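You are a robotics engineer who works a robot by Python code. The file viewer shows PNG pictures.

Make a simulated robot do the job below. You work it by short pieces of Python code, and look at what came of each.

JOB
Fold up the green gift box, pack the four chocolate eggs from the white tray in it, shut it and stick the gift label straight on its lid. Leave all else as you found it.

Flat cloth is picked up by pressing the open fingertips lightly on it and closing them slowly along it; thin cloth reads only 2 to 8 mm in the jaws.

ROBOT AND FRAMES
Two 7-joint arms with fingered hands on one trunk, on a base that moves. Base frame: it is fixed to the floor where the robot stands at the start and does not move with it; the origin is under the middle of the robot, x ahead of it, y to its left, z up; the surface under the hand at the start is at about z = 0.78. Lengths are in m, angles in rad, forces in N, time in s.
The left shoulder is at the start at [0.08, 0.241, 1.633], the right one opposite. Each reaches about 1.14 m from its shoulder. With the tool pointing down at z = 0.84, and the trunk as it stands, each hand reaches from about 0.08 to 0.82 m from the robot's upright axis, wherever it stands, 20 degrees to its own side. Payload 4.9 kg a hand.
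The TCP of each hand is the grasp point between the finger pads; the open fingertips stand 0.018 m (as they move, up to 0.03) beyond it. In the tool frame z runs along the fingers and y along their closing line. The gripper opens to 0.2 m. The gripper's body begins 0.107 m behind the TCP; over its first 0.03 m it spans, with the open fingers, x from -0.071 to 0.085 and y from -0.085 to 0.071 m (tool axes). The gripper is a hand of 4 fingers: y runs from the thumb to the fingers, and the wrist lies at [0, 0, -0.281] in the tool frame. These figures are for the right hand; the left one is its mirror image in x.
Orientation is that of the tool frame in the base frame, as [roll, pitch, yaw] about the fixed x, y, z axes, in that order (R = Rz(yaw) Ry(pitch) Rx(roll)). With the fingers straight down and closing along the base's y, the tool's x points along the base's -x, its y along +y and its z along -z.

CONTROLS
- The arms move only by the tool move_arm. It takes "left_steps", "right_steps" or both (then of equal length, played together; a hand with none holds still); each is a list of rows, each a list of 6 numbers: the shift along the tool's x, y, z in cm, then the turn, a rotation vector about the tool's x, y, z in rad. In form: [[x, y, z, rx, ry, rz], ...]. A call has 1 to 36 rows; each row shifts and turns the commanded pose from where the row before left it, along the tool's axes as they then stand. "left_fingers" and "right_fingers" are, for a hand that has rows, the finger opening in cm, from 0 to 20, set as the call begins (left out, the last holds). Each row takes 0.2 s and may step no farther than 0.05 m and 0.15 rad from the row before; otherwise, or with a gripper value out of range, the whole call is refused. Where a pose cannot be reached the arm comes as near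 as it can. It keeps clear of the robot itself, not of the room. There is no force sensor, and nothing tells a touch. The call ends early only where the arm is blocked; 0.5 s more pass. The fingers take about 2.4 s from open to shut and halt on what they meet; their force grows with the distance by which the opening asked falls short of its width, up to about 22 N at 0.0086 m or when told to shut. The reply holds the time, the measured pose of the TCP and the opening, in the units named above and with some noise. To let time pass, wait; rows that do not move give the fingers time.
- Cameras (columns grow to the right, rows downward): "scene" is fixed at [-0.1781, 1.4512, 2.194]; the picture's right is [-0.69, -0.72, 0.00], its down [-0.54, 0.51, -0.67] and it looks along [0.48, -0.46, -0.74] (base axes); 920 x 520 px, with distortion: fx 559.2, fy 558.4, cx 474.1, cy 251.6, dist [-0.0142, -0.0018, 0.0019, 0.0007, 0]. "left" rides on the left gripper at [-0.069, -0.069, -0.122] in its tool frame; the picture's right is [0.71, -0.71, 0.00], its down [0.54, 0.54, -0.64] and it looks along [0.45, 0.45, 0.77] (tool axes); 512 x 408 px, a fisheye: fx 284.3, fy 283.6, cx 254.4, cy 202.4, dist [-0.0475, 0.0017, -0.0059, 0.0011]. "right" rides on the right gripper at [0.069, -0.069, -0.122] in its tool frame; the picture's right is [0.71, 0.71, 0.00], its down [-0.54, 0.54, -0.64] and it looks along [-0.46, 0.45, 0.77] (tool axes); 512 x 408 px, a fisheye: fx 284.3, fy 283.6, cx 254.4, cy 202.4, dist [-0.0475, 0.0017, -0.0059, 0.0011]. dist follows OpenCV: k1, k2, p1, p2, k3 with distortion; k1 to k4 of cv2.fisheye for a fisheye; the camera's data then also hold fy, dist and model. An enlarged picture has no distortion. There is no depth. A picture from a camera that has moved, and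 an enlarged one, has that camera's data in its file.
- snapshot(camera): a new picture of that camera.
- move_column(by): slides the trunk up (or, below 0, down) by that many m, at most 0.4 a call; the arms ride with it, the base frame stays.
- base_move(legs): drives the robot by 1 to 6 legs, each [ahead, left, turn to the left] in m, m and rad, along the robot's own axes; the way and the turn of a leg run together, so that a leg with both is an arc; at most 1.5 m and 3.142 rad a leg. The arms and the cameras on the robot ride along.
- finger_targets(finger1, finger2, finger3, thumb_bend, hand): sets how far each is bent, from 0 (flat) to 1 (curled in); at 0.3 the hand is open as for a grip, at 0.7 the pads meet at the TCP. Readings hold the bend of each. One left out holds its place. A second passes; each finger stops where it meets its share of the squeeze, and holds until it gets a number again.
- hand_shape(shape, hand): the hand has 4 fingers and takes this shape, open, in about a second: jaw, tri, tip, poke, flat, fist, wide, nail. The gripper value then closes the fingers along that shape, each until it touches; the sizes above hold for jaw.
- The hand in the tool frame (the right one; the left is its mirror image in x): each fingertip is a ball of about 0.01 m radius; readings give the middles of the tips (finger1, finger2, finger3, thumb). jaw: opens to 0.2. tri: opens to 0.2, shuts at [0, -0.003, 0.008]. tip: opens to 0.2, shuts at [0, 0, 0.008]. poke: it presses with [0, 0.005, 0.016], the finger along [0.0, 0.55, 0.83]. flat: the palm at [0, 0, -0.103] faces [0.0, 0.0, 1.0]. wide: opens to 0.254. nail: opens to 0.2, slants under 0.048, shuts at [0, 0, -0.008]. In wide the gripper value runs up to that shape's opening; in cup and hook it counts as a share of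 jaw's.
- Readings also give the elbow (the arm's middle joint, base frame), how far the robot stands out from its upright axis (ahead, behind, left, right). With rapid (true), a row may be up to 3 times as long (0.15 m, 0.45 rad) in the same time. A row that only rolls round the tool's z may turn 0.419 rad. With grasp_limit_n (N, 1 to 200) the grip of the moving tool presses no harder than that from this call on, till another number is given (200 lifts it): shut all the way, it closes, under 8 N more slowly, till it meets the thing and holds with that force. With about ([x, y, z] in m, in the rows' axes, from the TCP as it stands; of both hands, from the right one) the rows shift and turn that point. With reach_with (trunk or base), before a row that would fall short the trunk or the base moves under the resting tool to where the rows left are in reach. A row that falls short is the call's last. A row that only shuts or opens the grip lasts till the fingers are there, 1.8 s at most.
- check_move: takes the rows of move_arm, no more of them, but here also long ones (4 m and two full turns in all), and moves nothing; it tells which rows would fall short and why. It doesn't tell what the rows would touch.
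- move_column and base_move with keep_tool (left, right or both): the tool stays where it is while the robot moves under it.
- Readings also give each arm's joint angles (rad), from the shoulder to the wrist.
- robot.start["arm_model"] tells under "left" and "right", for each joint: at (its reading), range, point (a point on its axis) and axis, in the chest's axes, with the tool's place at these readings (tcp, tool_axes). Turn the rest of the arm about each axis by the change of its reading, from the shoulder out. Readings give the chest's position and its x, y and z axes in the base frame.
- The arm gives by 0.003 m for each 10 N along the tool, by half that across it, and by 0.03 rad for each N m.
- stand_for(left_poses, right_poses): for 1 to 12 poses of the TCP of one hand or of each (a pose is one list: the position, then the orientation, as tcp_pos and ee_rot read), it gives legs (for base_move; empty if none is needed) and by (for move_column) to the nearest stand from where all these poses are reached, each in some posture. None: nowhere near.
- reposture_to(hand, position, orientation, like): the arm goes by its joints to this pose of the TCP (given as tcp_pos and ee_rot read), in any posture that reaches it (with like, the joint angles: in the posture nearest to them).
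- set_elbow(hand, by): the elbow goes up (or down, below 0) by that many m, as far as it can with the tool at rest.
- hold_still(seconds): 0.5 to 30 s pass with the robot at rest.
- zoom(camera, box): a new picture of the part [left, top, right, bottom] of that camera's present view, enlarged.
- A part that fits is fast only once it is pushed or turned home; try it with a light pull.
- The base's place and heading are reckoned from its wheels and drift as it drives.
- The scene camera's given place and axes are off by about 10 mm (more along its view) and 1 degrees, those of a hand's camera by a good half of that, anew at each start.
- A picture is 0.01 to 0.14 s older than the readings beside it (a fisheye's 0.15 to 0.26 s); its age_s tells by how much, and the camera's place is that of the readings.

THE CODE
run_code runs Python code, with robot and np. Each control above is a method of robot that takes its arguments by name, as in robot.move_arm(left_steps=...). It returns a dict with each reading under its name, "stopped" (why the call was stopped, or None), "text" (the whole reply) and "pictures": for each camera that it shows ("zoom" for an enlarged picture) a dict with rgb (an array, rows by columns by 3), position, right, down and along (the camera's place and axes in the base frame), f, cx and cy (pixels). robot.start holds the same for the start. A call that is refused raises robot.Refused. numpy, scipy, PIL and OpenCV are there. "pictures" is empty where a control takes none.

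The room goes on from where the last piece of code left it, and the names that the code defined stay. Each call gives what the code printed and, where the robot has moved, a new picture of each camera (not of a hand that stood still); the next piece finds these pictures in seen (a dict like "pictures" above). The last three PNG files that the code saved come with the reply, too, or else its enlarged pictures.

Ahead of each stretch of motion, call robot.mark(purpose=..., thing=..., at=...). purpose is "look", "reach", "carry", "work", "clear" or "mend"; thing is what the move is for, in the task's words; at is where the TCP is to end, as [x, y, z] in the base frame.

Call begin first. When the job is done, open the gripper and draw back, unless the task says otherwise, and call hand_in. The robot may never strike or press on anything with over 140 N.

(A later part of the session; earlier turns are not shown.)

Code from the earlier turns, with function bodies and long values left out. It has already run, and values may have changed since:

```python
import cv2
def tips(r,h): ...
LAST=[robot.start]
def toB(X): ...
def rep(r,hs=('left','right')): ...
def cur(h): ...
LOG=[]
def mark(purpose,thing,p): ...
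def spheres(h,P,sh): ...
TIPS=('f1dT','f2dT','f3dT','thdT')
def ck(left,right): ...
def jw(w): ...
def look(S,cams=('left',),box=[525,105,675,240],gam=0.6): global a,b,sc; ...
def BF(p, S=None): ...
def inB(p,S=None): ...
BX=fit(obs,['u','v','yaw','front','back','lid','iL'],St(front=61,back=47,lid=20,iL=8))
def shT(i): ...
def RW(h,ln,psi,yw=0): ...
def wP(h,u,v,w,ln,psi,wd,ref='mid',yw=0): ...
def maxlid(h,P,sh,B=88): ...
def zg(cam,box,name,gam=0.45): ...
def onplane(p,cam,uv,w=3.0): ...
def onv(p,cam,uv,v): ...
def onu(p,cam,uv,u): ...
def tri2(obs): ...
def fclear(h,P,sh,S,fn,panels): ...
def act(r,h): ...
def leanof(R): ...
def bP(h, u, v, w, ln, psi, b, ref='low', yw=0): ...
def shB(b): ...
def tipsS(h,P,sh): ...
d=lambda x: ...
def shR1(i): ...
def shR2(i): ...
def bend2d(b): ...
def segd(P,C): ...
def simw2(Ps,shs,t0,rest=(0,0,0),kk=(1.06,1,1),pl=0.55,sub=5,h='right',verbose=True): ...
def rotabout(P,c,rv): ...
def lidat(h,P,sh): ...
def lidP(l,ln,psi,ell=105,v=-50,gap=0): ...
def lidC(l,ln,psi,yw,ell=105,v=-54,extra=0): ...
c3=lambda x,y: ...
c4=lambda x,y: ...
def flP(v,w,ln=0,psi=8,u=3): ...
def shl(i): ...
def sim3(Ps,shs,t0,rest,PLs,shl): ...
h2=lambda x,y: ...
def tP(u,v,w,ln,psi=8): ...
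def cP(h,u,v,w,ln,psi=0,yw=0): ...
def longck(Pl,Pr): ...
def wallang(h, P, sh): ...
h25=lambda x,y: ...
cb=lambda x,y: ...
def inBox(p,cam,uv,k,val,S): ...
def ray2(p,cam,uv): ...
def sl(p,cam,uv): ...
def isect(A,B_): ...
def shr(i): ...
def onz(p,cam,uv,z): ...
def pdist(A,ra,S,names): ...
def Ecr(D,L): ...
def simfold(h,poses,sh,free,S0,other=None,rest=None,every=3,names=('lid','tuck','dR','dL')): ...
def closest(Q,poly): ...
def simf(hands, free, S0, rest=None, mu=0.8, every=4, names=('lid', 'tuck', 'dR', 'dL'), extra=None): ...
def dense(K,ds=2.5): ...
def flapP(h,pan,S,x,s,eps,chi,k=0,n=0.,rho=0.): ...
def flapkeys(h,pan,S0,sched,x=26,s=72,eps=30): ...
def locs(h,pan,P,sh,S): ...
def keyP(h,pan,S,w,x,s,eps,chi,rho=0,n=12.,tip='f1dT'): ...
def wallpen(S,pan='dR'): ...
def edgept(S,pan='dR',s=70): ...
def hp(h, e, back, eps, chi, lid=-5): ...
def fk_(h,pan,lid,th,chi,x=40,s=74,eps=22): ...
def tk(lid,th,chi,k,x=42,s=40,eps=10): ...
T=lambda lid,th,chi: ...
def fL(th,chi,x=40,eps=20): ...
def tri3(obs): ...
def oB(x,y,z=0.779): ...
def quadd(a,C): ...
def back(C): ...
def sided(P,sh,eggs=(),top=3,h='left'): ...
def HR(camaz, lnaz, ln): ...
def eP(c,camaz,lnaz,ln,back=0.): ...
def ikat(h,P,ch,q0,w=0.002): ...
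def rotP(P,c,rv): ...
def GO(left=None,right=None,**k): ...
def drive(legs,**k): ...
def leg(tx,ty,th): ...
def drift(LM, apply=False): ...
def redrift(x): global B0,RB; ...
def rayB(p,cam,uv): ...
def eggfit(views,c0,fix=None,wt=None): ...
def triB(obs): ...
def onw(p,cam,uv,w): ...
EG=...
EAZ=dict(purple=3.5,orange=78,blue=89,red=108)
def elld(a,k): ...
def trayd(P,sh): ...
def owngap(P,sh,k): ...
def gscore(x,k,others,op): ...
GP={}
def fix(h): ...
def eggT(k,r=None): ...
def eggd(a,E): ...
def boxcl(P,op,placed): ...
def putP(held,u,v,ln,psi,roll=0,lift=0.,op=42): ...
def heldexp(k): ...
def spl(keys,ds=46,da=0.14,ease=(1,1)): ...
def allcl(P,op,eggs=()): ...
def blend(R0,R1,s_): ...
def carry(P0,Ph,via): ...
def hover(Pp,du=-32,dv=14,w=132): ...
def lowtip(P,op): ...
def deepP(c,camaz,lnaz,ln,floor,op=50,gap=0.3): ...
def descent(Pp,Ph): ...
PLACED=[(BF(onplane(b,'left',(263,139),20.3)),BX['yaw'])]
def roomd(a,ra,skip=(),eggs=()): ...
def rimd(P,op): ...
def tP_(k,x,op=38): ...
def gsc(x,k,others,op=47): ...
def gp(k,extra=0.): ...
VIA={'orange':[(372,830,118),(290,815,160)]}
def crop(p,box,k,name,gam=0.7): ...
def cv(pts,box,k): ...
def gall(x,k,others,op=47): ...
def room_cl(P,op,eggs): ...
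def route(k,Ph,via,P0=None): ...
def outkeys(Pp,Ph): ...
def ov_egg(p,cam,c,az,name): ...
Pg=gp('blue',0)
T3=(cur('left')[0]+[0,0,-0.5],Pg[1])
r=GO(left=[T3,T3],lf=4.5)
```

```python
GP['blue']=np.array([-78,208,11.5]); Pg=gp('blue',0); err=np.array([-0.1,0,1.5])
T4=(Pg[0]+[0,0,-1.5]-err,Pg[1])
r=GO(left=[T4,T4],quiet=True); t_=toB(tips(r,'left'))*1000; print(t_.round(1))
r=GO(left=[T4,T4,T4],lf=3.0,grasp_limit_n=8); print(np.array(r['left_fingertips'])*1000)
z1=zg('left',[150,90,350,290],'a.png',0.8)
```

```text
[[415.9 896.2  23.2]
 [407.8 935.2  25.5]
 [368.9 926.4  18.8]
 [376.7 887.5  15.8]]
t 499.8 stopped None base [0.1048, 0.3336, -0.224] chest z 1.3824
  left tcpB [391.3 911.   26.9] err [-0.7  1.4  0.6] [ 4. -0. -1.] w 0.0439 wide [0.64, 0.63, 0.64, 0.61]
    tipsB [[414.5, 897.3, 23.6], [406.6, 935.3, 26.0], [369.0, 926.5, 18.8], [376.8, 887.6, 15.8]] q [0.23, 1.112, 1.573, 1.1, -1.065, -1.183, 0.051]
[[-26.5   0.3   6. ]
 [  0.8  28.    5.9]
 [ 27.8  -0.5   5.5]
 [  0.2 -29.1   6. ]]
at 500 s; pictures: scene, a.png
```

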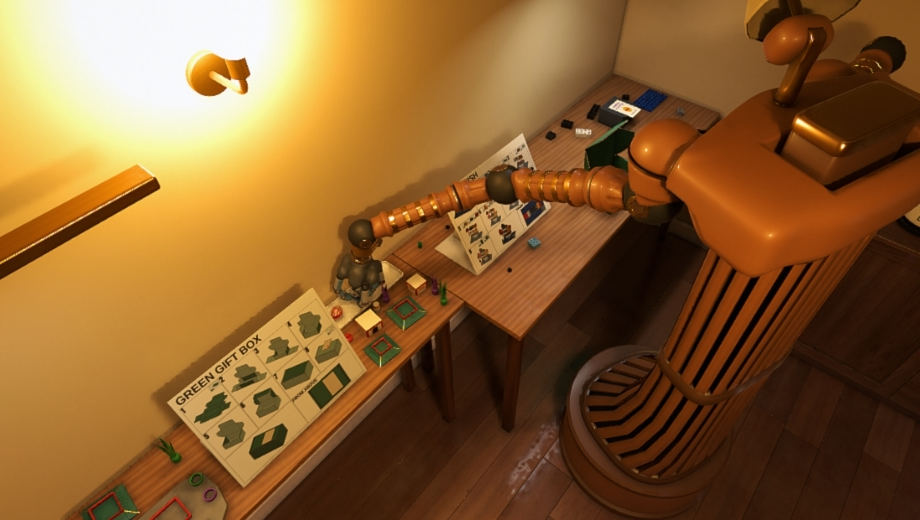

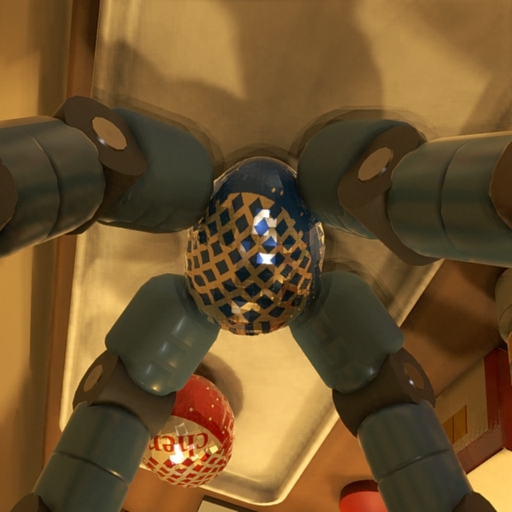

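```python
zG=z1; EAZ['blue']=93.; HELD=eggT('blue'); print(HELD)
Pg=cur('left'); zax=gp('blue',0)[1][:,2]
rows_=[(Pg[0]-zax*s_+[du,dv,0],Pg[1]) for s_,du,dv in ((8,-0.5,0),(21,-1.5,-1.5),(38,-2.5,-3))]
for P in rows_: print(room_cl(P,40,('red',)))
mark('carry','blue chocolate egg',BF((7,24,30)))
r=GO(left=rows_); print(np.array(r['left_fingertips'])*1000)
z1=zg('left',[150,90,350,290],'a.png',0.8)
```

```text
(array([ 0.575     , -0.325     ,  5.37043401]), array([0.59320218, 0.80024751, 0.08783559]))
[(6.9, 'f1p', 'WALL'), (7.0, 'thp', 'cap0'), (14.8, 'f3m', 'house0')]
[(7.7, 'thp', 'cap0'), (10.0, 'f1p', 'WALL'), (18.7, 'f3d', 'cap3')]
[(7.3, 'thm', 'cap0'), (13.7, 'f1p', 'WALL'), (25.4, 'f3d', 'cap3')]
t 500.8 stopped None base [0.1048, 0.3336, -0.224] chest z 1.3823
  left tcpB [383.2 902.4  64.6] err [ 0.4 -0.7  1.1] [ 4. -3. -0.] w 0.0442 wide [0.64, 0.63, 0.64, 0.61]
    tipsB [[406.4, 888.7, 61.3], [398.4, 926.6, 63.8], [360.9, 917.3, 55.8], [369.3, 879.1, 53.5]] q [0.171, 1.145, 1.578, 1.222, -1.068, -1.241, 0.0]
[[-26.5   0.3   6. ]
 [  0.8  28.    5.9]
 [ 27.6  -1.    6.1]
 [ -0.2 -28.6   6.1]]
at 501 s; pictures: scene, left, a.png
```

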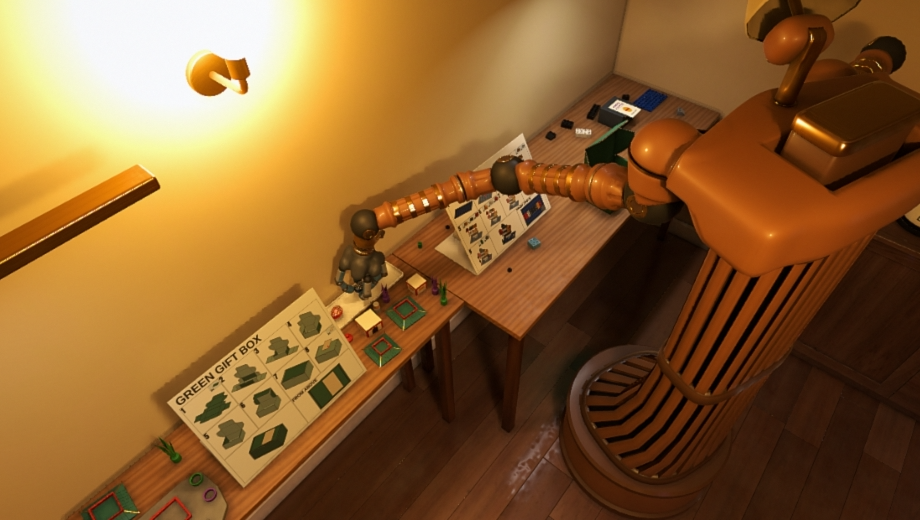

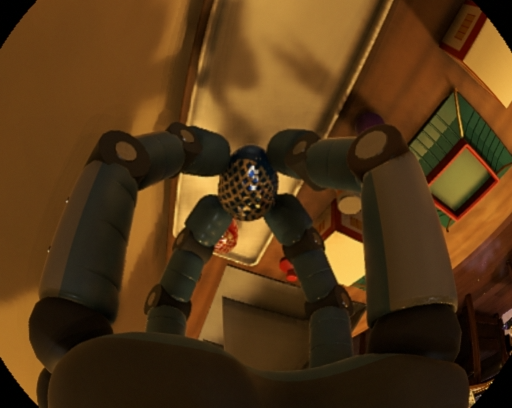

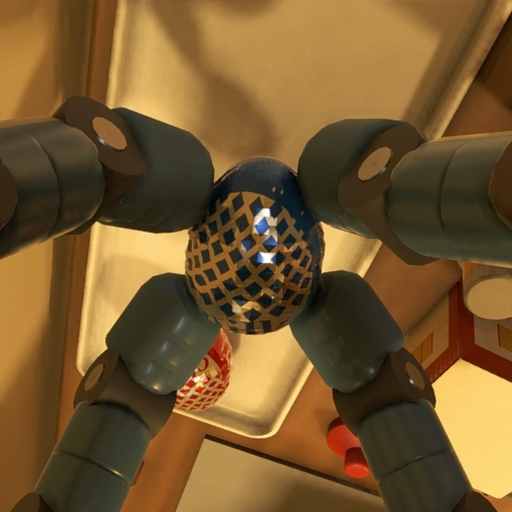

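```python
zH=z1
r=robot.hold_still(seconds=2.0); LOG.append(r); LAST[0]=r
z1=zg('left',[150,90,350,290],'a.png',0.8)
def shiftof(p,q,box=(215,200,305,320)):
    g=lambda z:cv2.cvtColor(np.ascontiguousarray(z['rgb']),cv2.COLOR_RGB2GRAY)[box[1]:box[3],box[0]:box[2]].astype(np.float32)
    return cv2.phaseCorrelate(g(p),g(q))
print(shiftof(zG,zH),shiftof(zH,z1),r['left_grip_width'])
print(PLACED,[inB(e[0]).round(1) for e in PLACED])
for v_ in (24,27):
  for ln in (6,0,-6,-12):
    Pp,drop,tilt,az=putP(HELD,7,v_,ln,7); print(v_,ln,round(drop,1),round(tilt,1),round(az,1),boxcl(Pp,45,PLACED))
```

```text
((0.4743230601571895, -0.9325215257486761), 0.8883705700768365) ((1.0048138484115228, -1.2345402008160775), 0.863502691410206) 0.0427
[(array([-46.59496782, -77.3287599 ,  20.3       ]), np.float64(-7.128658417982269)), (array([-39.43680315, -29.3212069 ,  20.3       ]), -18.0)] [array([  8.8, -68.8,  20.3]), array([  9.9, -20.3,  20.3])]
24 6 2.2 2.8 -16.0 [(3.1, 'f1p', 'front'), (6.6, 'f3p', 'back'), (40.6, 'egg'), (-0.2, 'egg')]
24 0 1.0 1.9 -15.6 [(3.6, 'f1p', 'front'), (7.6, 'f2p', 'back'), (38.0, 'egg'), (-1.5, 'egg')]
24 -6 2.3 1.0 -15.0 [(3.1, 'thp', 'front'), (6.5, 'f2p', 'back'), (35.8, 'egg'), (-2.0, 'egg')]
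24 -12 4.6 0.3 -14.3 [(2.9, 'thp', 'front'), (5.5, 'f2p', 'back'), (34.3, 'egg'), (-1.9, 'egg')]
27 6 2.2 2.8 -16.0 [(3.1, 'f1p', 'front'), (4.5, 'f3p', 'iL'), (43.2, 'egg'), (2.3, 'egg')]
27 0 1.0 1.9 -15.6 [(3.6, 'thp', 'front'), (7.6, 'f2p', 'back'), (40.5, 'egg'), (0.6, 'egg')]
27 -6 2.3 1.0 -15.0 [(3.1, 'thp', 'front'), (6.5, 'f2p', 'back'), (38.3, 'egg'), (0.1, 'egg')]
27 -12 4.6 0.3 -14.3 [(2.9, 'thp', 'front'), (5.5, 'f2p', 'back'), (36.8, 'egg'), (0.2, 'egg')]
at 503 s; pictures: scene, a.png
```

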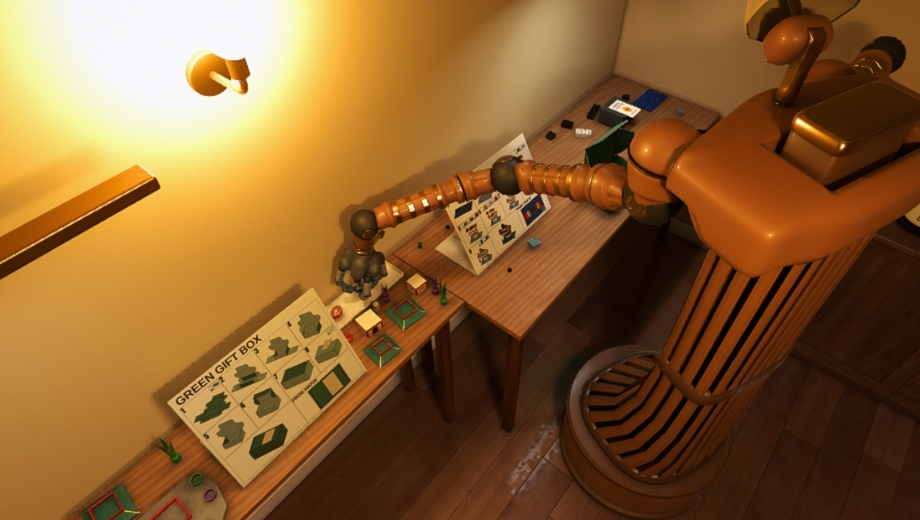

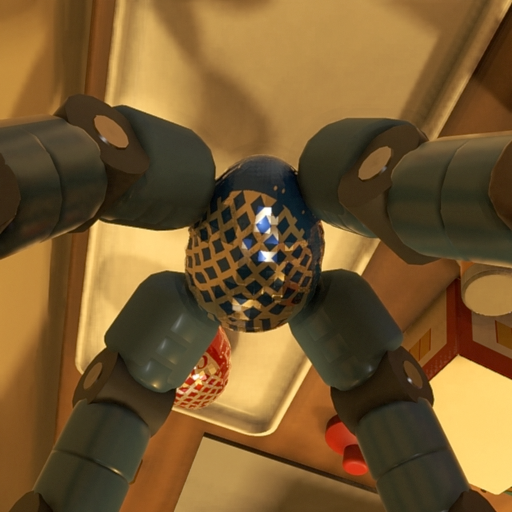

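```python
print(np.array(r['left_fingertips'])*1000)
def inkeys(Pp,Ph):
    q=inB(Pp[0]); dv=(inB(Ph[0])-q)[1]
    return [(BF((-14,q[1]+dv*0.6,96)),Pp[1]),(BF((2,q[1]+dv*0.3,64)),Pp[1]),(BF((q[0]-0.5,q[1]+dv*0.08,q[2]+12)),Pp[1]),Pp]
for v_,ln,dv in ((27,0,4),(68,-30,-40),(66,-26,-36),(70,-33,-44)):
    Pp,drop,tilt,az=putP((np.array([0.3,0,7.]),HELD[1]),7,v_,ln,7); q=inB(Pp[0]); Ph=(BF((-34,q[1]+dv,126)),Pp[1])
    keys=route('blue',Ph,VIA['blue'],cur('left'))+inkeys(Pp,Ph); rows_=spl(keys,ds=48)
    print(v_,ln,round(drop,1),boxcl(Pp,45,PLACED),len(rows_),ck(rows_,None))
    print('   ',[boxcl(P,40,PLACED)[0] for P in rows_[-10:]])
```

```text
[[-27.   -0.9   6.7]
 [ -0.9  27.1   7.4]
 [ 27.2  -0.7   7.5]
 [ -0.2 -28.6   6.1]]
27 0 1.0 [(3.4, 'f1p', 'front'), (7.9, 'f2p', 'lid'), (41.4, 'egg'), (1.3, 'egg')] 28 every row is in reach
    [(80.5, 'f1p', 'dL'), (59.6, 'f2p', 'dL'), (19.7, 'f2p', 'dL'), (32.9, 'f2p', 'dL'), (42.8, 'f1dT', 'front'), (32.7, 'palm', 'tuck'), (11.2, 'palm', 'tuck'), (12.5, 'palm', 'tuck'), (6.8, 'f1p', 'front'), (4.8, 'f1p', 'front')]
68 -30 9.2 [(-2.0, 'f3m', 'iL'), (1.1, 'f3m', 'sL'), (56.1, 'egg'), (25.1, 'egg')] 29 every row is in reach
    [(37.2, 'palm', 'dL'), (16.7, 'f2p', 'dL'), (6.2, 'f2p', 'dL'), (35.0, 'f1dT', 'oL'), (32.2, 'f1dT', 'front'), (26.1, 'palm', 'tuck'), (15.0, 'f1d', 'front'), (3.7, 'f1p', 'front'), (4.9, 'thm', 'iL'), (-0.8, 'thm', 'iL')]
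66 -26 7.9 [(-2.5, 'f3m', 'iL'), (0.0, 'f3m', 'sL'), (57.2, 'egg'), (25.3, 'egg')] 28 every row is in reach
    [(52.8, 'palm', 'dL'), (34.1, 'f2p', 'dL'), (2.6, 'f2p', 'dL'), (35.8, 'f2m', 'dL'), (34.0, 'f1dT', 'front'), (28.2, 'palm', 'tuck'), (13.8, 'palm', 'tuck'), (7.1, 'f1m', 'front'), (4.2, 'thm', 'iL'), (-1.2, 'f3m', 'iL')]
70 -33 10.2 [(-2.0, 'f3m', 'iL'), (0.9, 'f3m', 'sL'), (55.8, 'egg'), (25.2, 'egg')] 29 every row is in reach
    [(30.7, 'palm', 'dL'), (11.5, 'f2p', 'dL'), (7.8, 'f2p', 'dL'), (33.9, 'f1dT', 'oL'), (31.3, 'f1dT', 'front'), (25.6, 'palm', 'tuck'), (14.0, 'f1m', 'front'), (1.5, 'f1p', 'front'), (5.4, 'f2p', 'back'), (-0.9, 'thm', 'iL')]
at 503 s; pictures: scene
```

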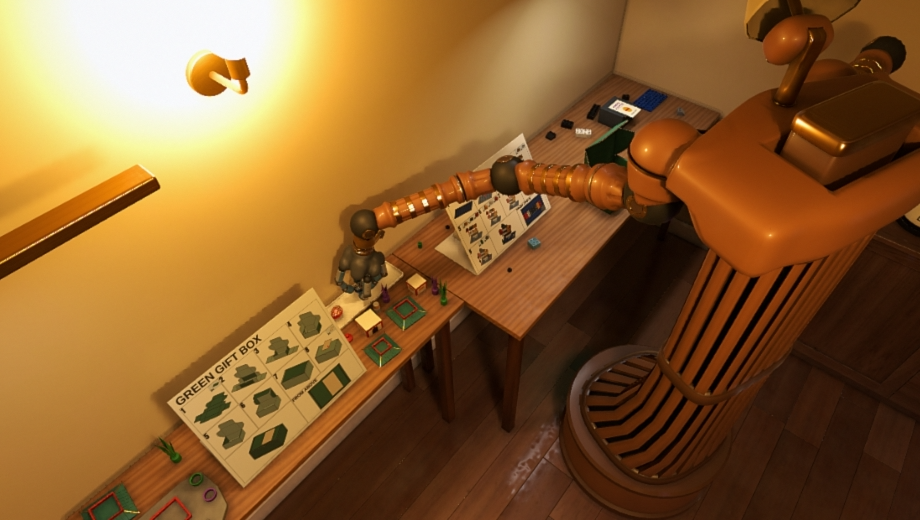

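```python
def route(k,Ph,via,P0=None,wide=0):
    P0=P0 or gp(k,34); pts=via+[(165,775,190),(85,640,158),(50,480,124),(-5-wide,290,124+wide*0.3),BF((-62-wide,125,142+wide*0.4))]
    return [P0]+[(np.array(p,float),blend(P0[1],Ph[1],s_)) for p,s_ in zip(pts,[0]*len(via)+[0.05,0.22,0.45,0.68,0.9])]+[Ph]
HELD=(np.array([0.,-0.5,6.5]),HELD[1])
Pp,drop,tilt,az=putP(HELD,7,65.5,-30,7); q=inB(Pp[0]); print(q,drop,tilt,az,boxcl(Pp,45,PLACED))
Ph=(BF((-34,q[1]-42,128)),Pp[1])
keys=route('blue',Ph,VIA['blue'],cur('left'),wide=18); rows_=spl(keys,ds=46)
print(len(rows_),ck(rows_,None))
for P in rows_: print(P[0].round(0),allcl(P,40,eggs=('red',)))
for P in inkeys(Pp,Ph): print(inB(P[0]).round(0),boxcl(P,39,PLACED))
```

```text
[ 6.68643906 61.94381378 35.42643504] 9.665623239470197 -1.6088922557278962 -11.884150796248997 [(0.4, 'f3m', 'iL'), (1.4, 'f2p', 'back'), (54.2, 'egg'), (23.3, 'egg')]
28 every row is in reach
[383. 903.  81.] (9.9, 'thm', 'cap0')
[381. 902. 112.] (13.8, 'f1p', 'WALL')
[354. 889. 144.] (36.4, 'thdT', 'cap0')
[318. 871. 162.] (54.5, 'thdT', 'cap0')
[280. 851. 173.] (74.8, 'f1dT', 'cap0')
[242. 829. 180.] (52.7, 'thd', 'cap2')
[204. 806. 187.] (40.1, 'thdT', 'cap2')
[169. 779. 190.] (43.1, 'thdT', 'cap2')
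[141. 746. 187.] (49.6, 'f3dT', 'cap2')
[117. 710. 177.] (47.4, 'f2dT', 'cap2')
[ 97. 672. 166.] (68.7, 'f2d', 'cap2')
[ 82. 631. 156.] (88.8, 'f1m', 'acard')
[ 72. 590. 145.] (84.8, 'f2m', 'acard')
[ 64. 547. 133.] (79.5, 'f2m', 'acard')
[ 56. 504. 125.] (76.7, 'f2m', 'acard')
[ 45. 462. 124.] (72.5, 'f1dT', 'BRICK')
[ 31. 420. 125.] (71.5, 'f1dT', 'BRICK')
[ 15. 378. 126.] (78.7, 'f1dT', 'BRICK')
[ -2. 337. 127.] (93.6, 'f2dT', 'BRICK')
[-20. 297. 129.] (72.6, 'palm', 'dL')
[-41. 258. 132.] (50.8, 'palm', 'dL')
[-67. 222. 138.] (27.6, 'f2p', 'dL')
[-91. 185. 144.] (22.1, 'f2p', 'dL')
[-108.  145.  149.] (46.7, 'f1dT', 'oL')
[-109.  101.  148.] (42.9, 'f1dT', 'front')
[-98.  59. 140.] (31.4, 'f1dT', 'front')
[-86.  31. 132.] (23.7, 'f1dT', 'front')
[-78.  16. 128.] (16.1, 'palm', 'tuck')
[-14.  37.  96.] [(7.2, 'f1m', 'front'), (18.9, 'palm', 'tuck'), (71.8, 'egg'), (44.9, 'egg')]
[ 2. 49. 64.] [(5.1, 'f1p', 'front'), (10.2, 'f2p', 'lid'), (61.8, 'egg'), (29.9, 'egg')]
[ 6. 59. 47.] [(4.7, 'f2p', 'back'), (5.2, 'thm', 'iL'), (57.2, 'egg'), (25.8, 'egg')]
[ 7. 62. 35.] [(1.8, 'thm', 'iL'), (3.2, 'f2p', 'back'), (54.8, 'egg'), (23.3, 'egg')]
at 503 s; pictures: scene
```

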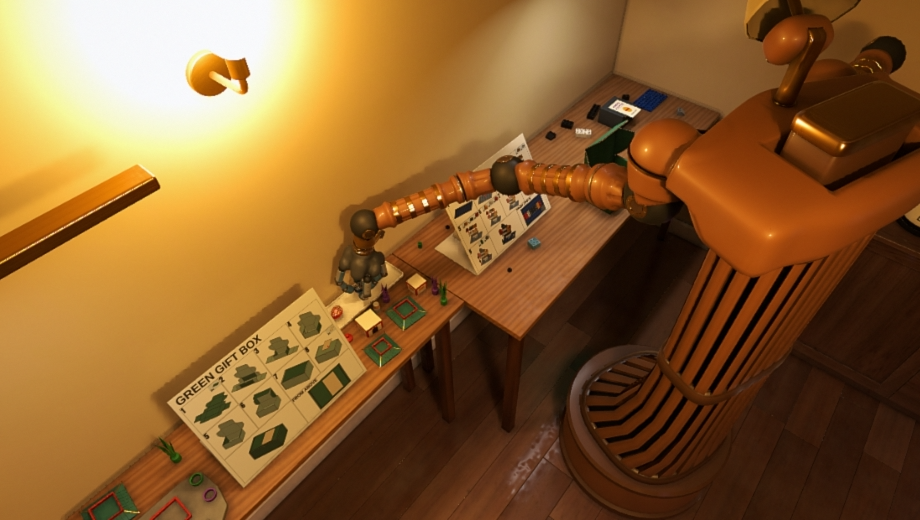

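```python
mark('carry','blue chocolate egg',Pp[0])
r=GO(left=rows_); print(np.array(r['left_fingertips'])*1000); look(BX,('left',),box=[545,85,675,225])
```

```text
t 509.0 stopped None base [0.1048, 0.3337, -0.224] chest z 1.3804
  left tcpB [-79.2  15.1 126.8] err [-1.2 -1.  -1.2] [ 4. -5. -0.] w 0.0446 wide [0.64, 0.64, 0.64, 0.61]
    tipsB [[-98.3, 4.8, 109.3], [-60.4, 0.1, 114.5], [-59.2, 33.6, 133.8], [-96.9, 37.1, 129.0]] q [-1.276, 1.257, 1.571, 0.855, -1.794, -1.642, 0.012]
[[-27.   -0.9   6.7]
 [  0.3  26.2   6.5]
 [ 27.3  -1.5   6.4]
 [ -0.4 -27.7   5.8]]
at 509 s; pictures: scene, left, sc.png, o1.png, o3.png
```

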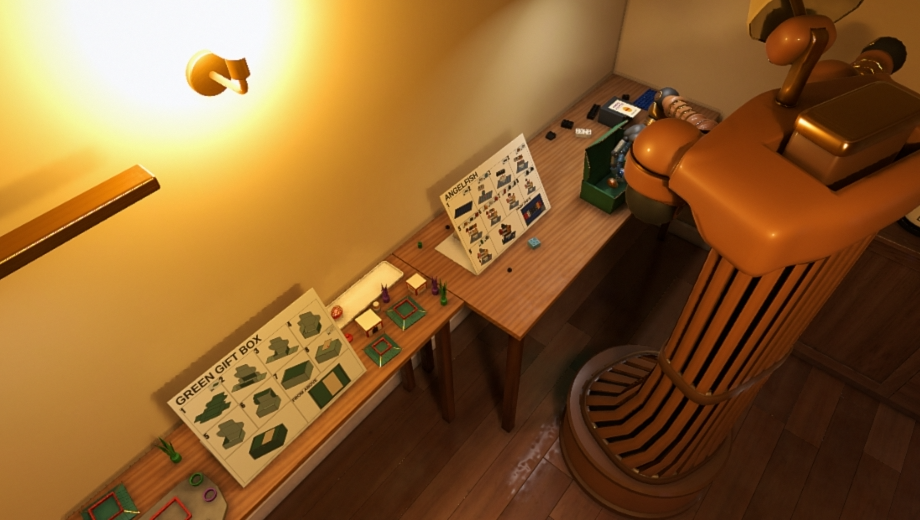

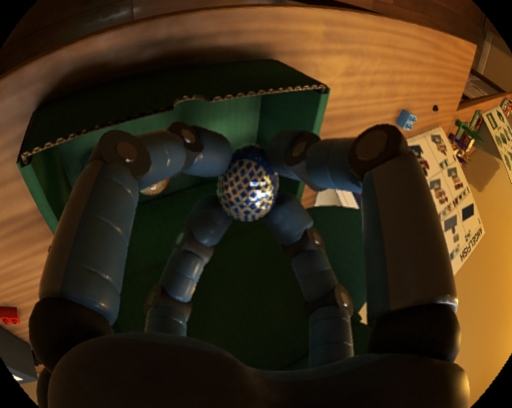

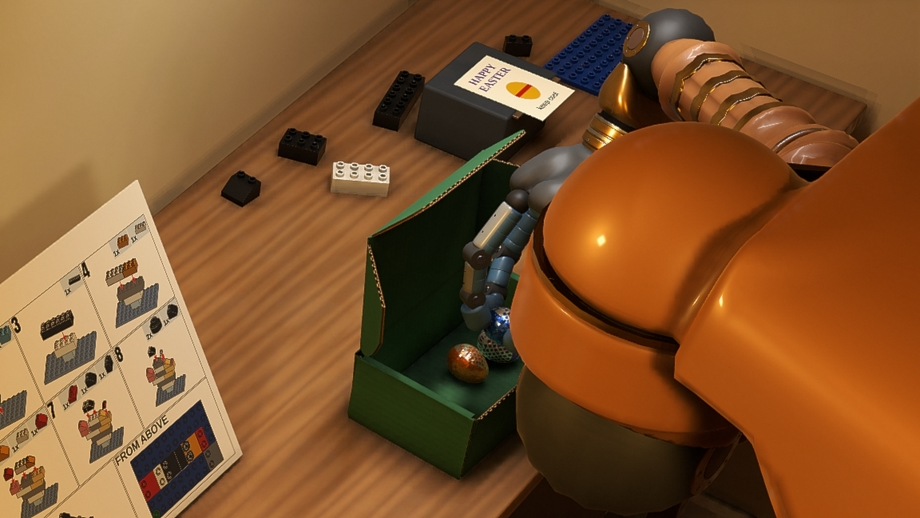

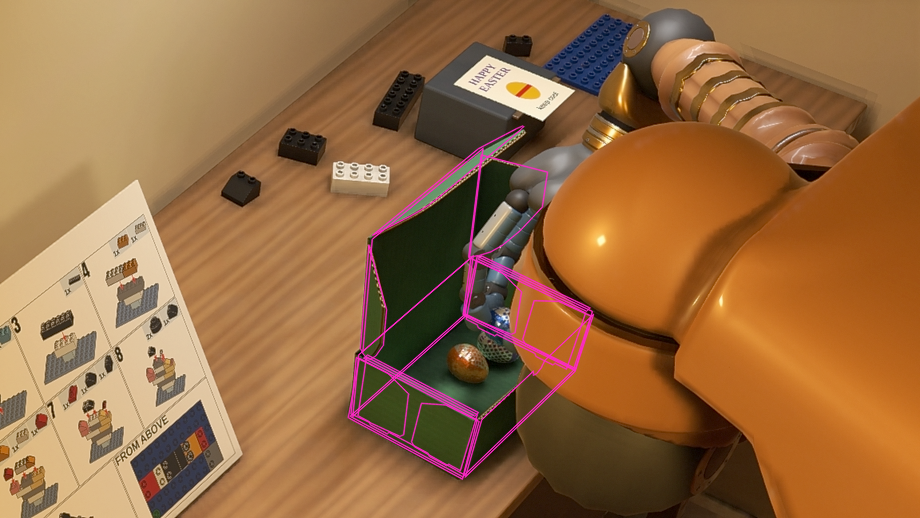

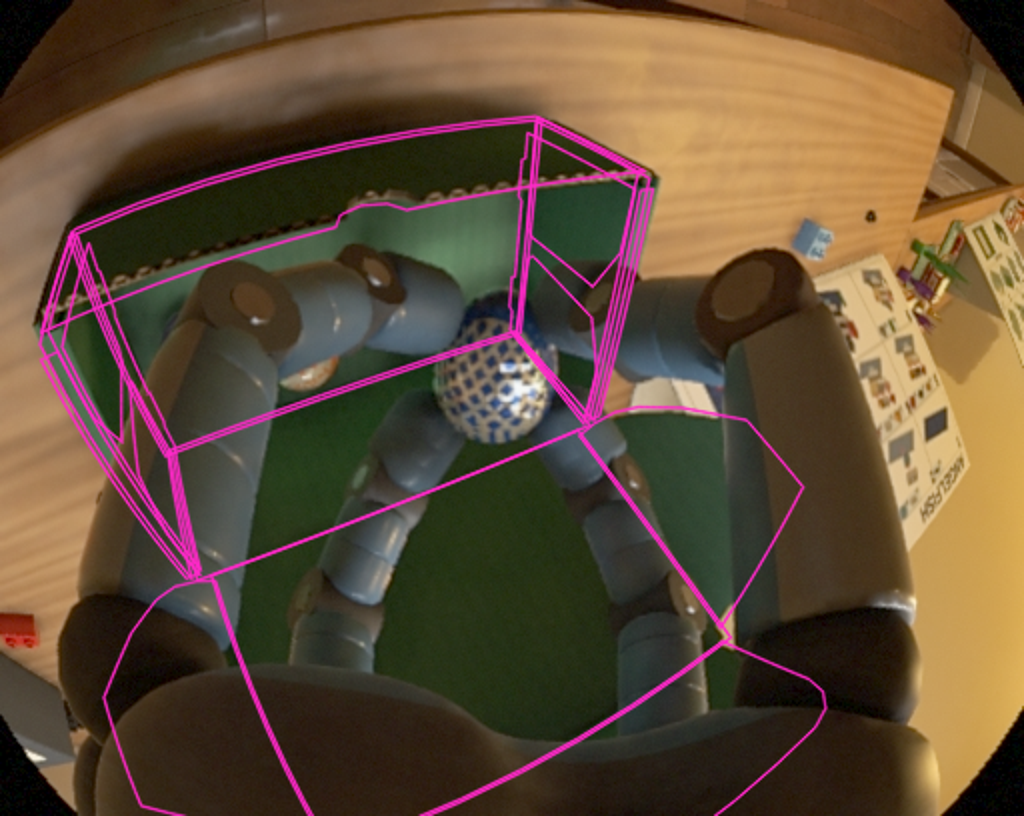

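```python
up=np.array([0,0,1.2]); ik=inkeys(Pp,Ph)
rows_=spl([cur('left')]+[(p+up,R) for p,R in ik],ds=28)
r=GO(left=rows_); p,R=act(r,'left'); Eb=p+R@HELD[0]; print(inB(Eb)); look(BX,('left',),box=[545,85,675,225])
```

```text
t 511.3 stopped None base [0.1048, 0.3336, -0.224] chest z 1.3832
  left tcpB [-32.4  53.4  36.8] err [-0.   0.7  0.2] [ 1. -6.  3.] w 0.0441 wide [0.64, 0.64, 0.64, 0.61]
    tipsB [[-51.5, 43.0, 19.3], [-13.6, 38.4, 24.5], [-13.3, 70.6, 43.1], [-51.4, 77.0, 40.0]] q [-1.185, 1.141, 1.583, 0.784, -1.738, -1.529, 0.021]
[ 6.92162894 66.24493969 31.35339469]
at 511 s; pictures: scene, left, sc.png, o1.png, o3.png
```

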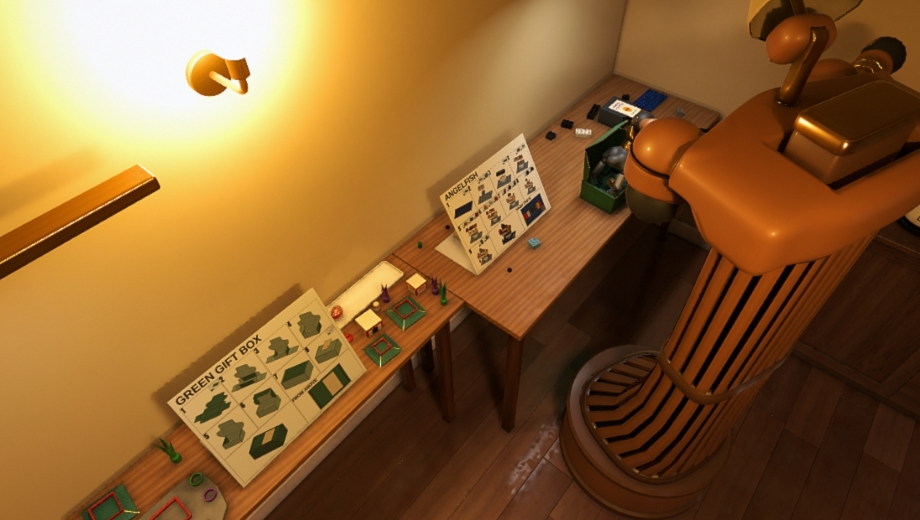

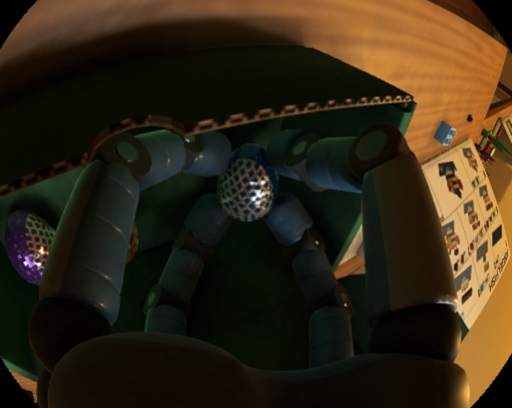

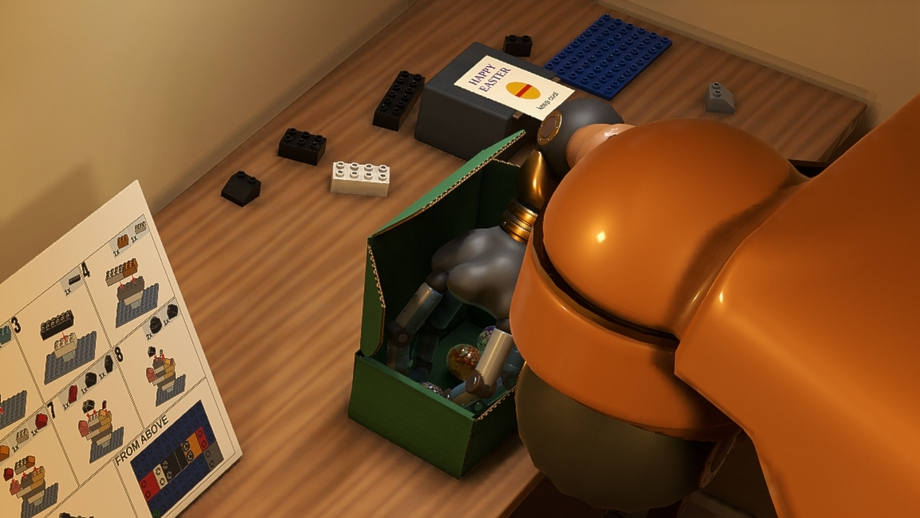

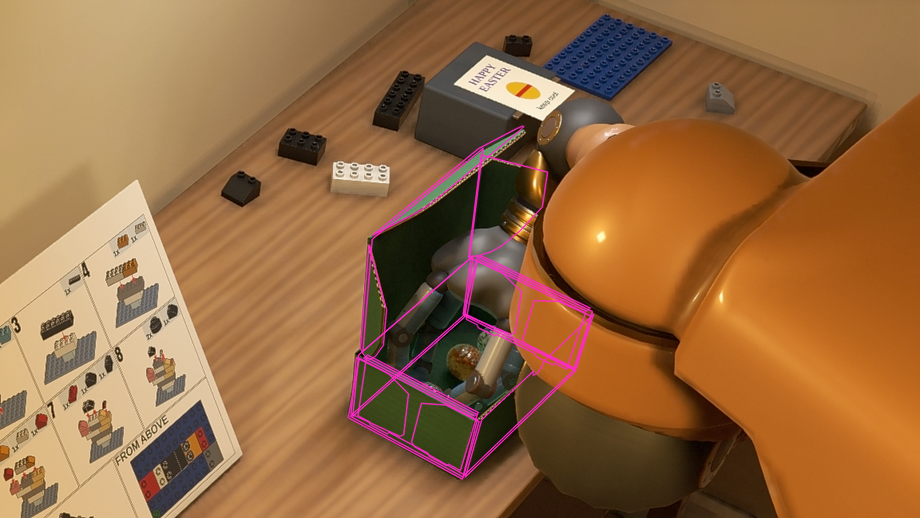

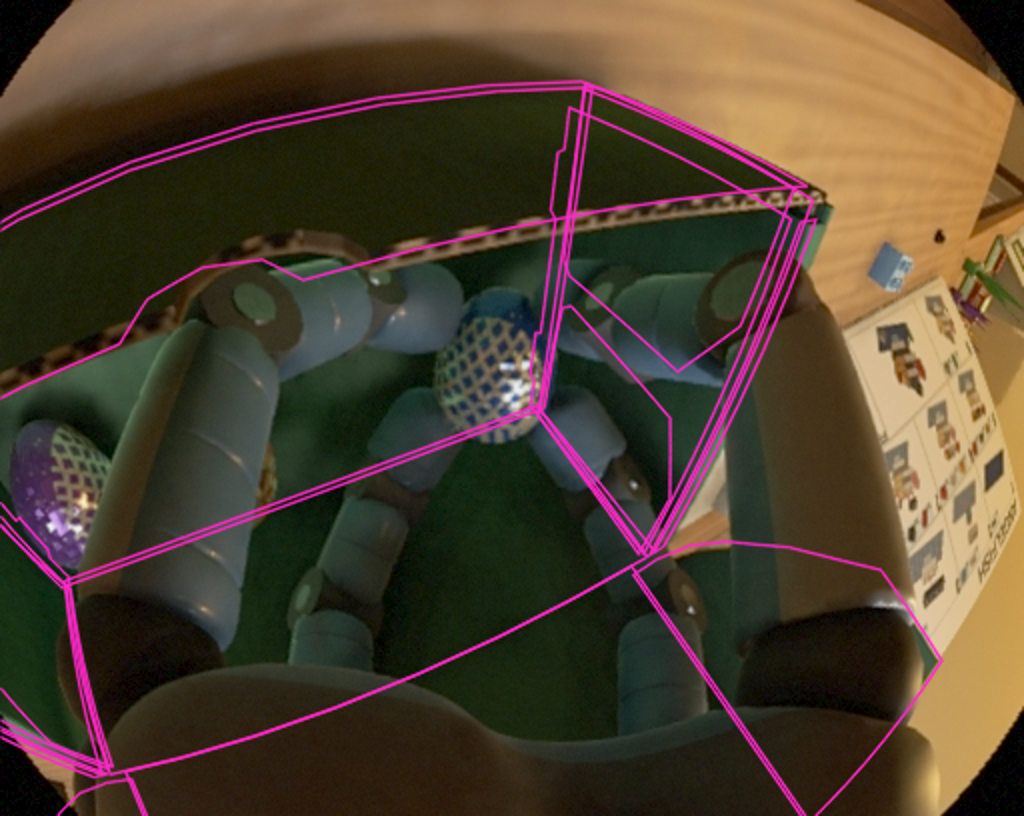

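```python
P1=(cur('left')[0]+[0,0,-2.8],cur('left')[1])
r=GO(left=[P1],quiet=True)
mark('clear','blue chocolate egg',P1[0]+[0,0,90])
r=GO(left=[P1,P1,P1],lf=4.9); print(np.array(r['left_fingertips'])*1000)
look(BX,('left',),box=[545,85,675,225])
```

```text
t 513.2 stopped None base [0.1048, 0.3337, -0.224] chest z 1.3832
  left tcpB [-32.4  52.4  33.8] err [ 0.1 -0.3 -0. ] [ 2. -5.  4.] w 0.0476 wide [0.62, 0.61, 0.61, 0.61]
    tipsB [[-53.2, 40.7, 14.6], [-9.7, 32.9, 19.3], [-8.0, 74.7, 41.4], [-51.2, 78.6, 35.4]] q [-1.18, 1.138, 1.58, 0.768, -1.737, -1.529, 0.03]
[[-29.7  -0.7   7.3]
 [ -0.2  32.5   6.8]
 [ 32.8  -1.3   8.4]
 [  0.9 -31.3   8.2]]
at 513 s; pictures: scene, left, sc.png, o1.png, o3.png
```

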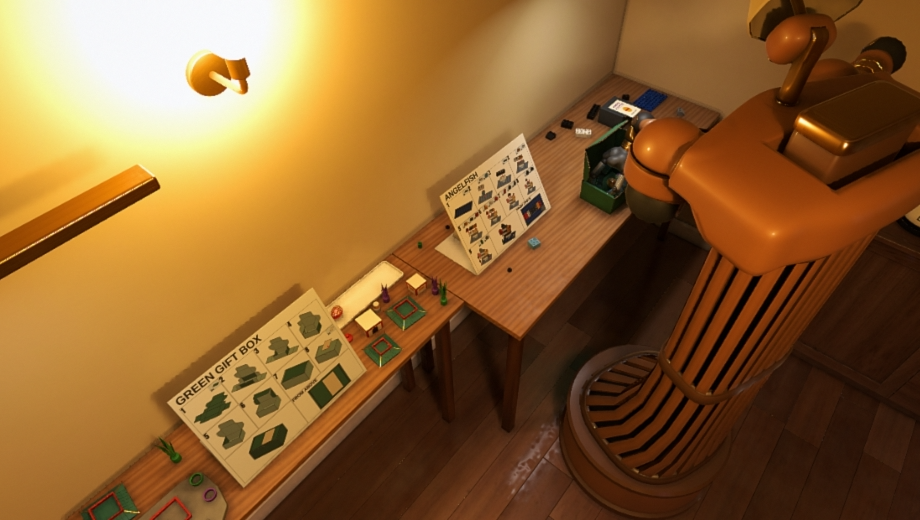

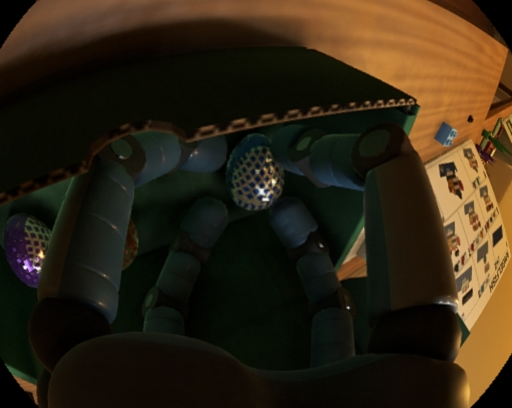

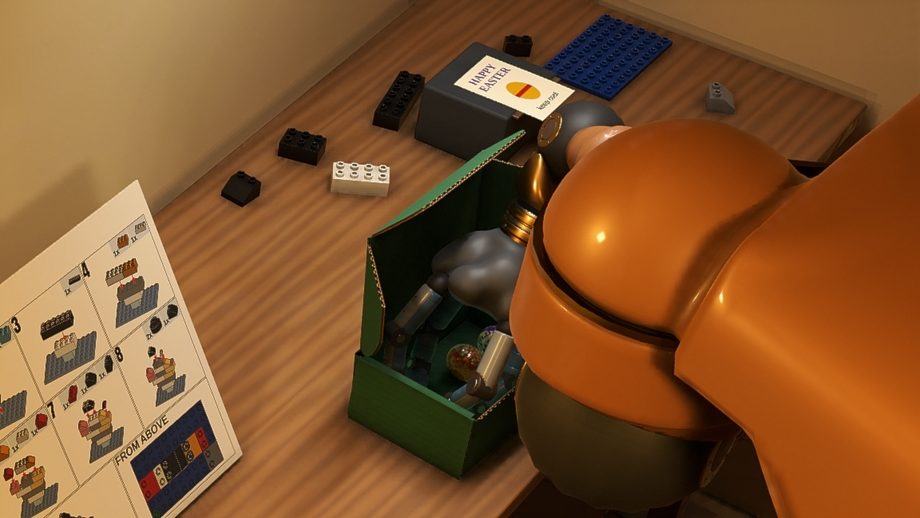

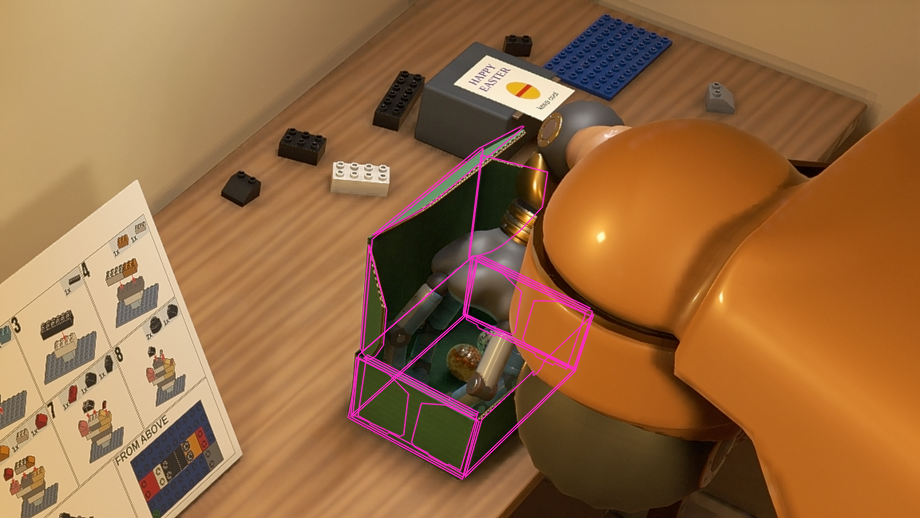

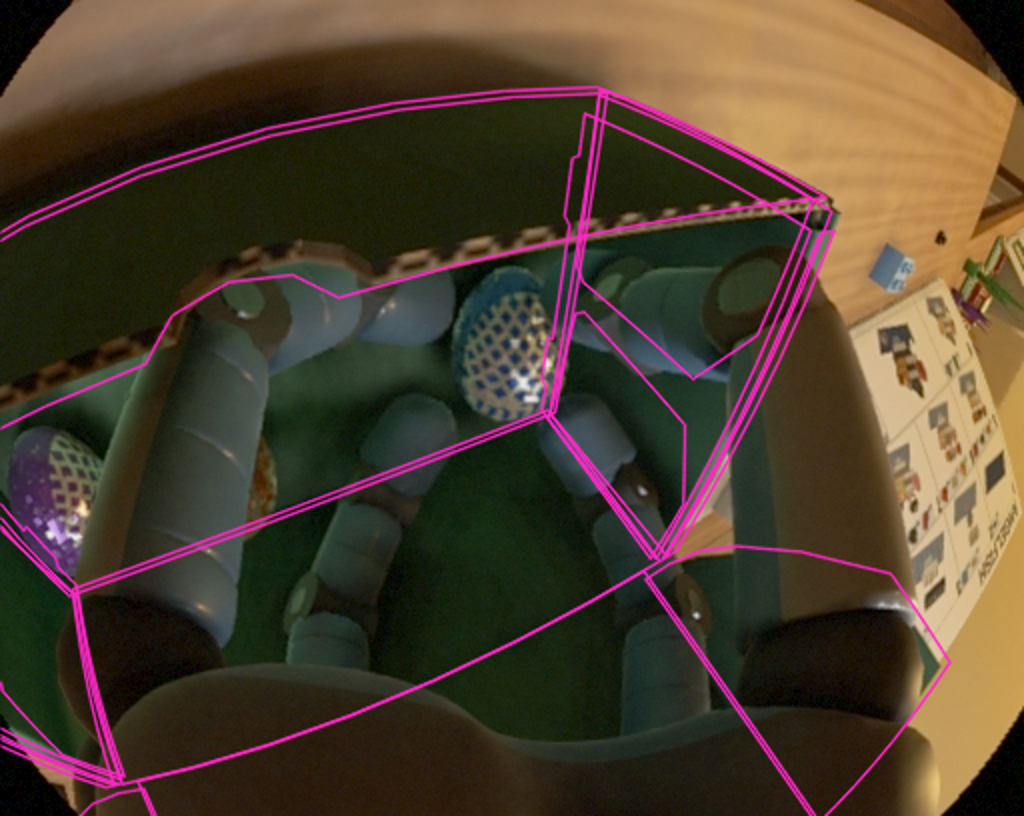

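```python
PLACED.append((BF((7,73,20.3)),-10.))
EG['red']=np.array([402.6,993.8,21.7]); EAZ['red']=104
res=[]
for ca in range(-92,-60,3):
    for la in range(150,230,10):
        for ln in (7,9,11,13,15):
            g=gsc((ca,la,ln),'red',(),48); res.append((min(g[0][0],7)-1.2*max(g[1],-0.5)+0.7*g[3]+0.5*min(g[2],3),ca,la,ln,g))
res.sort(key=lambda t:-t[0])
for t in res[:14]: print(t[1:4],gall(t[1:4],'red',(),48))
```

```text
(-83, 190, 13) ({'WALL': (7.3, 'f1p', 0)}, np.float64(-0.5), 3.8, 3.0)
(-86, 170, 11) ({'WALL': (7.8, 'f1p', 0)}, np.float64(-0.6), 4.3, 2.7)
(-86, 180, 11) ({'WALL': (7.6, 'f1p', 0)}, np.float64(-1.1), 4.4, 2.7)
(-86, 190, 11) ({'WALL': (7.1, 'f1p', 0)}, np.float64(-1.0), 4.8, 2.6)
(-86, 180, 13) ({'WALL': (10.1, 'f1p', 0)}, np.float64(-0.4), 4.2, 2.7)
(-83, 180, 13) ({'WALL': (8.0, 'f1p', 0)}, np.float64(-0.2), 3.4, 3.0)
(-80, 190, 15) ({'WALL': (7.8, 'f1p', 0)}, np.float64(0.0), 2.7, 3.4)
(-89, 160, 9) ({'WALL': (7.4, 'f1p', 0)}, np.float64(-1.2), 5.2, 2.3)
(-89, 170, 9) ({'WALL': (7.6, 'f1p', 0)}, np.float64(-1.6), 5.3, 2.3)
(-89, 170, 11) ({'WALL': (10.1, 'f1p', 0)}, np.float64(-0.7), 5.1, 2.3)
(-89, 180, 9) ({'WALL': (7.4, 'f1p', 0)}, np.float64(-2.1), 5.4, 2.3)
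(-89, 180, 11) ({'WALL': (9.8, 'f1p', 0)}, np.float64(-1.3), 5.3, 2.3)
(-89, 180, 13) ({}, np.float64(-0.6), 4.9, 2.3)
(-89, 190, 9) ({'WALL': (7.1, 'f1p', 0)}, np.float64(-1.7), 5.9, 2.3)
at 513 s; pictures: none, as the robot has not moved
```

```python
GP['red']=np.array([-84,183,11.5]); print(gall(GP['red'],'red',(),48))
VIA['red']=[(388,988,110),(352,955,152),(270,880,180)]
Pre=(gp('red',34)[0]+[0,0,12],gp('red',0)[1])
Pc=cur('left'); q=inB(Pc[0]); R_=Pc[1]
Ph=(BF((-34,q[1]-42,128)),R_); ik=inkeys(Pc,Ph)
first=[(BF((q[0]-0.5,q[1]-3,q[2]+6)),R_),(BF((q[0]-1.5,q[1]-8,q[2]+17)),R_)]
keys=[first[-1],ik[1],ik[0]]+route('red',Ph,VIA['red'],Pre,wide=18)[::-1]
rows_=first+spl(keys,ds=47); print(len(rows_),ck(rows_,None))
for P in rows_[:6]: print(inB(P[0]).round(0),boxcl(P,47,PLACED))
for P in rows_[6:]: print(P[0].round(0),allcl(P,48,eggs=('red',)))
```

```text
({'WALL': (6.6, 'f1p', 0)}, np.float64(-1.0), 3.8, 2.9)
32 every row is in reach
[ 6. 59. 40.] [(1.7, 'f2p', 'back'), (2.9, 'f3m', 'iL'), (53.6, 'egg'), (22.9, 'egg'), (4.0, 'egg')]
[ 5. 54. 51.] [(3.6, 'f2p', 'back'), (5.1, 'f2p', 'lid'), (55.4, 'egg'), (24.2, 'egg'), (12.3, 'egg')]
[ 1. 48. 68.] [(1.7, 'f1p', 'front'), (9.5, 'f2p', 'lid'), (62.3, 'egg'), (30.2, 'egg'), (27.3, 'egg')]
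[-13.  37.  95.] [(4.3, 'f1m', 'front'), (19.2, 'palm', 'tuck'), (69.8, 'egg'), (42.5, 'egg'), (51.0, 'egg')]
[-36.  20. 130.] [(17.5, 'palm', 'tuck'), (21.8, 'f1dT', 'front'), (89.0, 'egg'), (71.2, 'egg'), (90.2, 'egg')]
[-60.  57. 143.] [(33.5, 'f1dT', 'front'), (37.7, 'palm', 'tuck'), (124.2, 'egg'), (101.2, 'egg'), (91.1, 'egg')]
[-109.  101.  148.] (42.8, 'f1dT', 'front')
[-108.  147.  148.] (46.0, 'f1dT', 'oL')
[-89. 188. 144.] (18.0, 'f2p', 'dL')
[-63. 226. 137.] (29.6, 'f2p', 'dL')
[-37. 264. 132.] (55.4, 'palm', 'dL')
[-16. 305. 129.] (82.6, 'f1p', 'dL')
[  2. 347. 127.] (89.1, 'f2dT', 'BRICK')
[ 20. 390. 125.] (75.6, 'f1dT', 'BRICK')
[ 36. 434. 124.] (71.6, 'f1dT', 'BRICK')
[ 49. 478. 124.] (74.7, 'f2m', 'acard')
[ 60. 523. 128.] (73.5, 'f2m', 'acard')
[ 68. 567. 138.] (77.8, 'f2m', 'acard')
[ 77. 611. 151.] (83.3, 'f2m', 'acard')
[ 90. 654. 161.] (81.3, 'f2d', 'cap2')
[109. 694. 173.] (52.0, 'f2dT', 'cap2')
[133. 732. 184.] (47.7, 'f2dT', 'cap2')
[160. 769. 190.] (45.7, 'thdT', 'cap2')
[190. 804. 189.] (42.9, 'thdT', 'cap2')
[223. 837. 186.] (50.0, 'thdT', 'cap2')
[257. 868. 182.] (73.8, 'thm', 'cap2')
[290. 899. 176.] (75.3, 'thdT', 'cap0')
[324. 929. 166.] (62.7, 'thdT', 'cap0')
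[356. 959. 150.] (46.6, 'f1p', 'WALL')
[383. 983. 121.] (22.0, 'f1p', 'WALL')
[392. 992.  92.] (12.9, 'f1p', 'WALL')
[394. 993.  74.] (11.1, 'f1p', 'WALL')
at 513 s; pictures: scene
```

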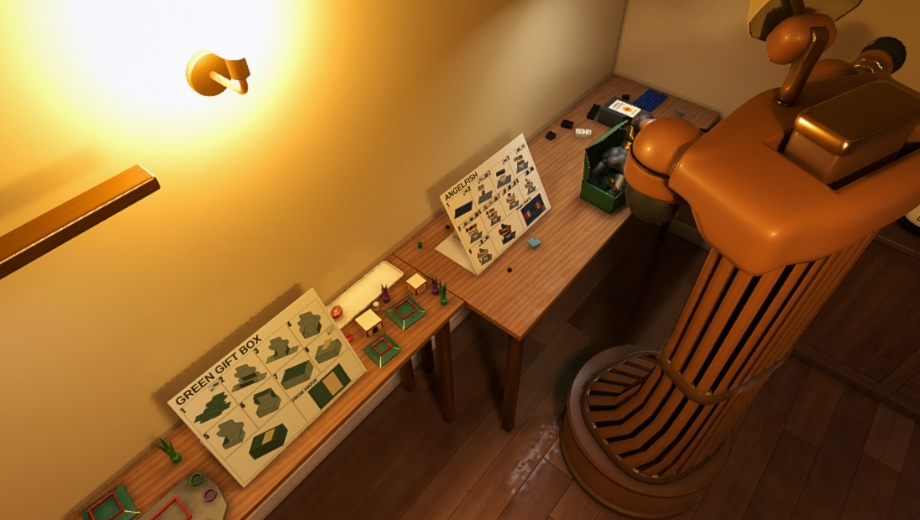

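```python
keys=[first[-1],(BF((3.5,49,66)),R_),(BF((-9,37,97)),R_)]+route('red',(BF((-32,20,130)),R_),VIA['red'],Pre,wide=18)[::-1]
rows_=first+spl(keys,ds=47)
for P in rows_[:6]: print(inB(P[0]).round(0),boxcl(P,47,PLACED)[:2])
mark('reach','red chocolate egg',gp('red',0)[0])
r=GO(left=rows_)
z1=zg('left',[212,105,292,185],'a.png',0.7); z2=zg('scene',[300,245,390,335],'b.png',0.7)
```

```text
[ 6. 59. 40.] [(1.7, 'f2p', 'back'), (2.9, 'f3m', 'iL')]
[ 5. 54. 51.] [(3.6, 'f2p', 'back'), (5.1, 'f2p', 'lid')]
[ 3. 48. 68.] [(4.0, 'f1p', 'front'), (7.2, 'f2p', 'lid')]
[-9. 37. 96.] [(9.0, 'f1m', 'front'), (14.7, 'palm', 'tuck')]
[-33.  20. 131.] [(14.4, 'palm', 'tuck'), (23.6, 'f1d', 'front')]
[-59.  55. 143.] [(33.6, 'f1dT', 'front'), (36.4, 'palm', 'tuck')]
t 520.7 stopped None base [0.1048, 0.3336, -0.224] chest z 1.3843
  left tcpB [391.1 992.8  75.8] err [-3.3 -0.6  1.9] [ 7. -2. -1.] w 0.0492 wide [0.6, 0.6, 0.6, 0.6]
    tipsB [[418.4, 971.4, 73.0], [413.3, 1019.5, 72.6], [366.8, 1014.7, 62.5], [371.2, 965.9, 63.7]] q [0.431, 1.18, 1.522, 1.002, -1.044, -1.281, -0.148]
at 521 s; pictures: scene, left, a.png, b.png
```

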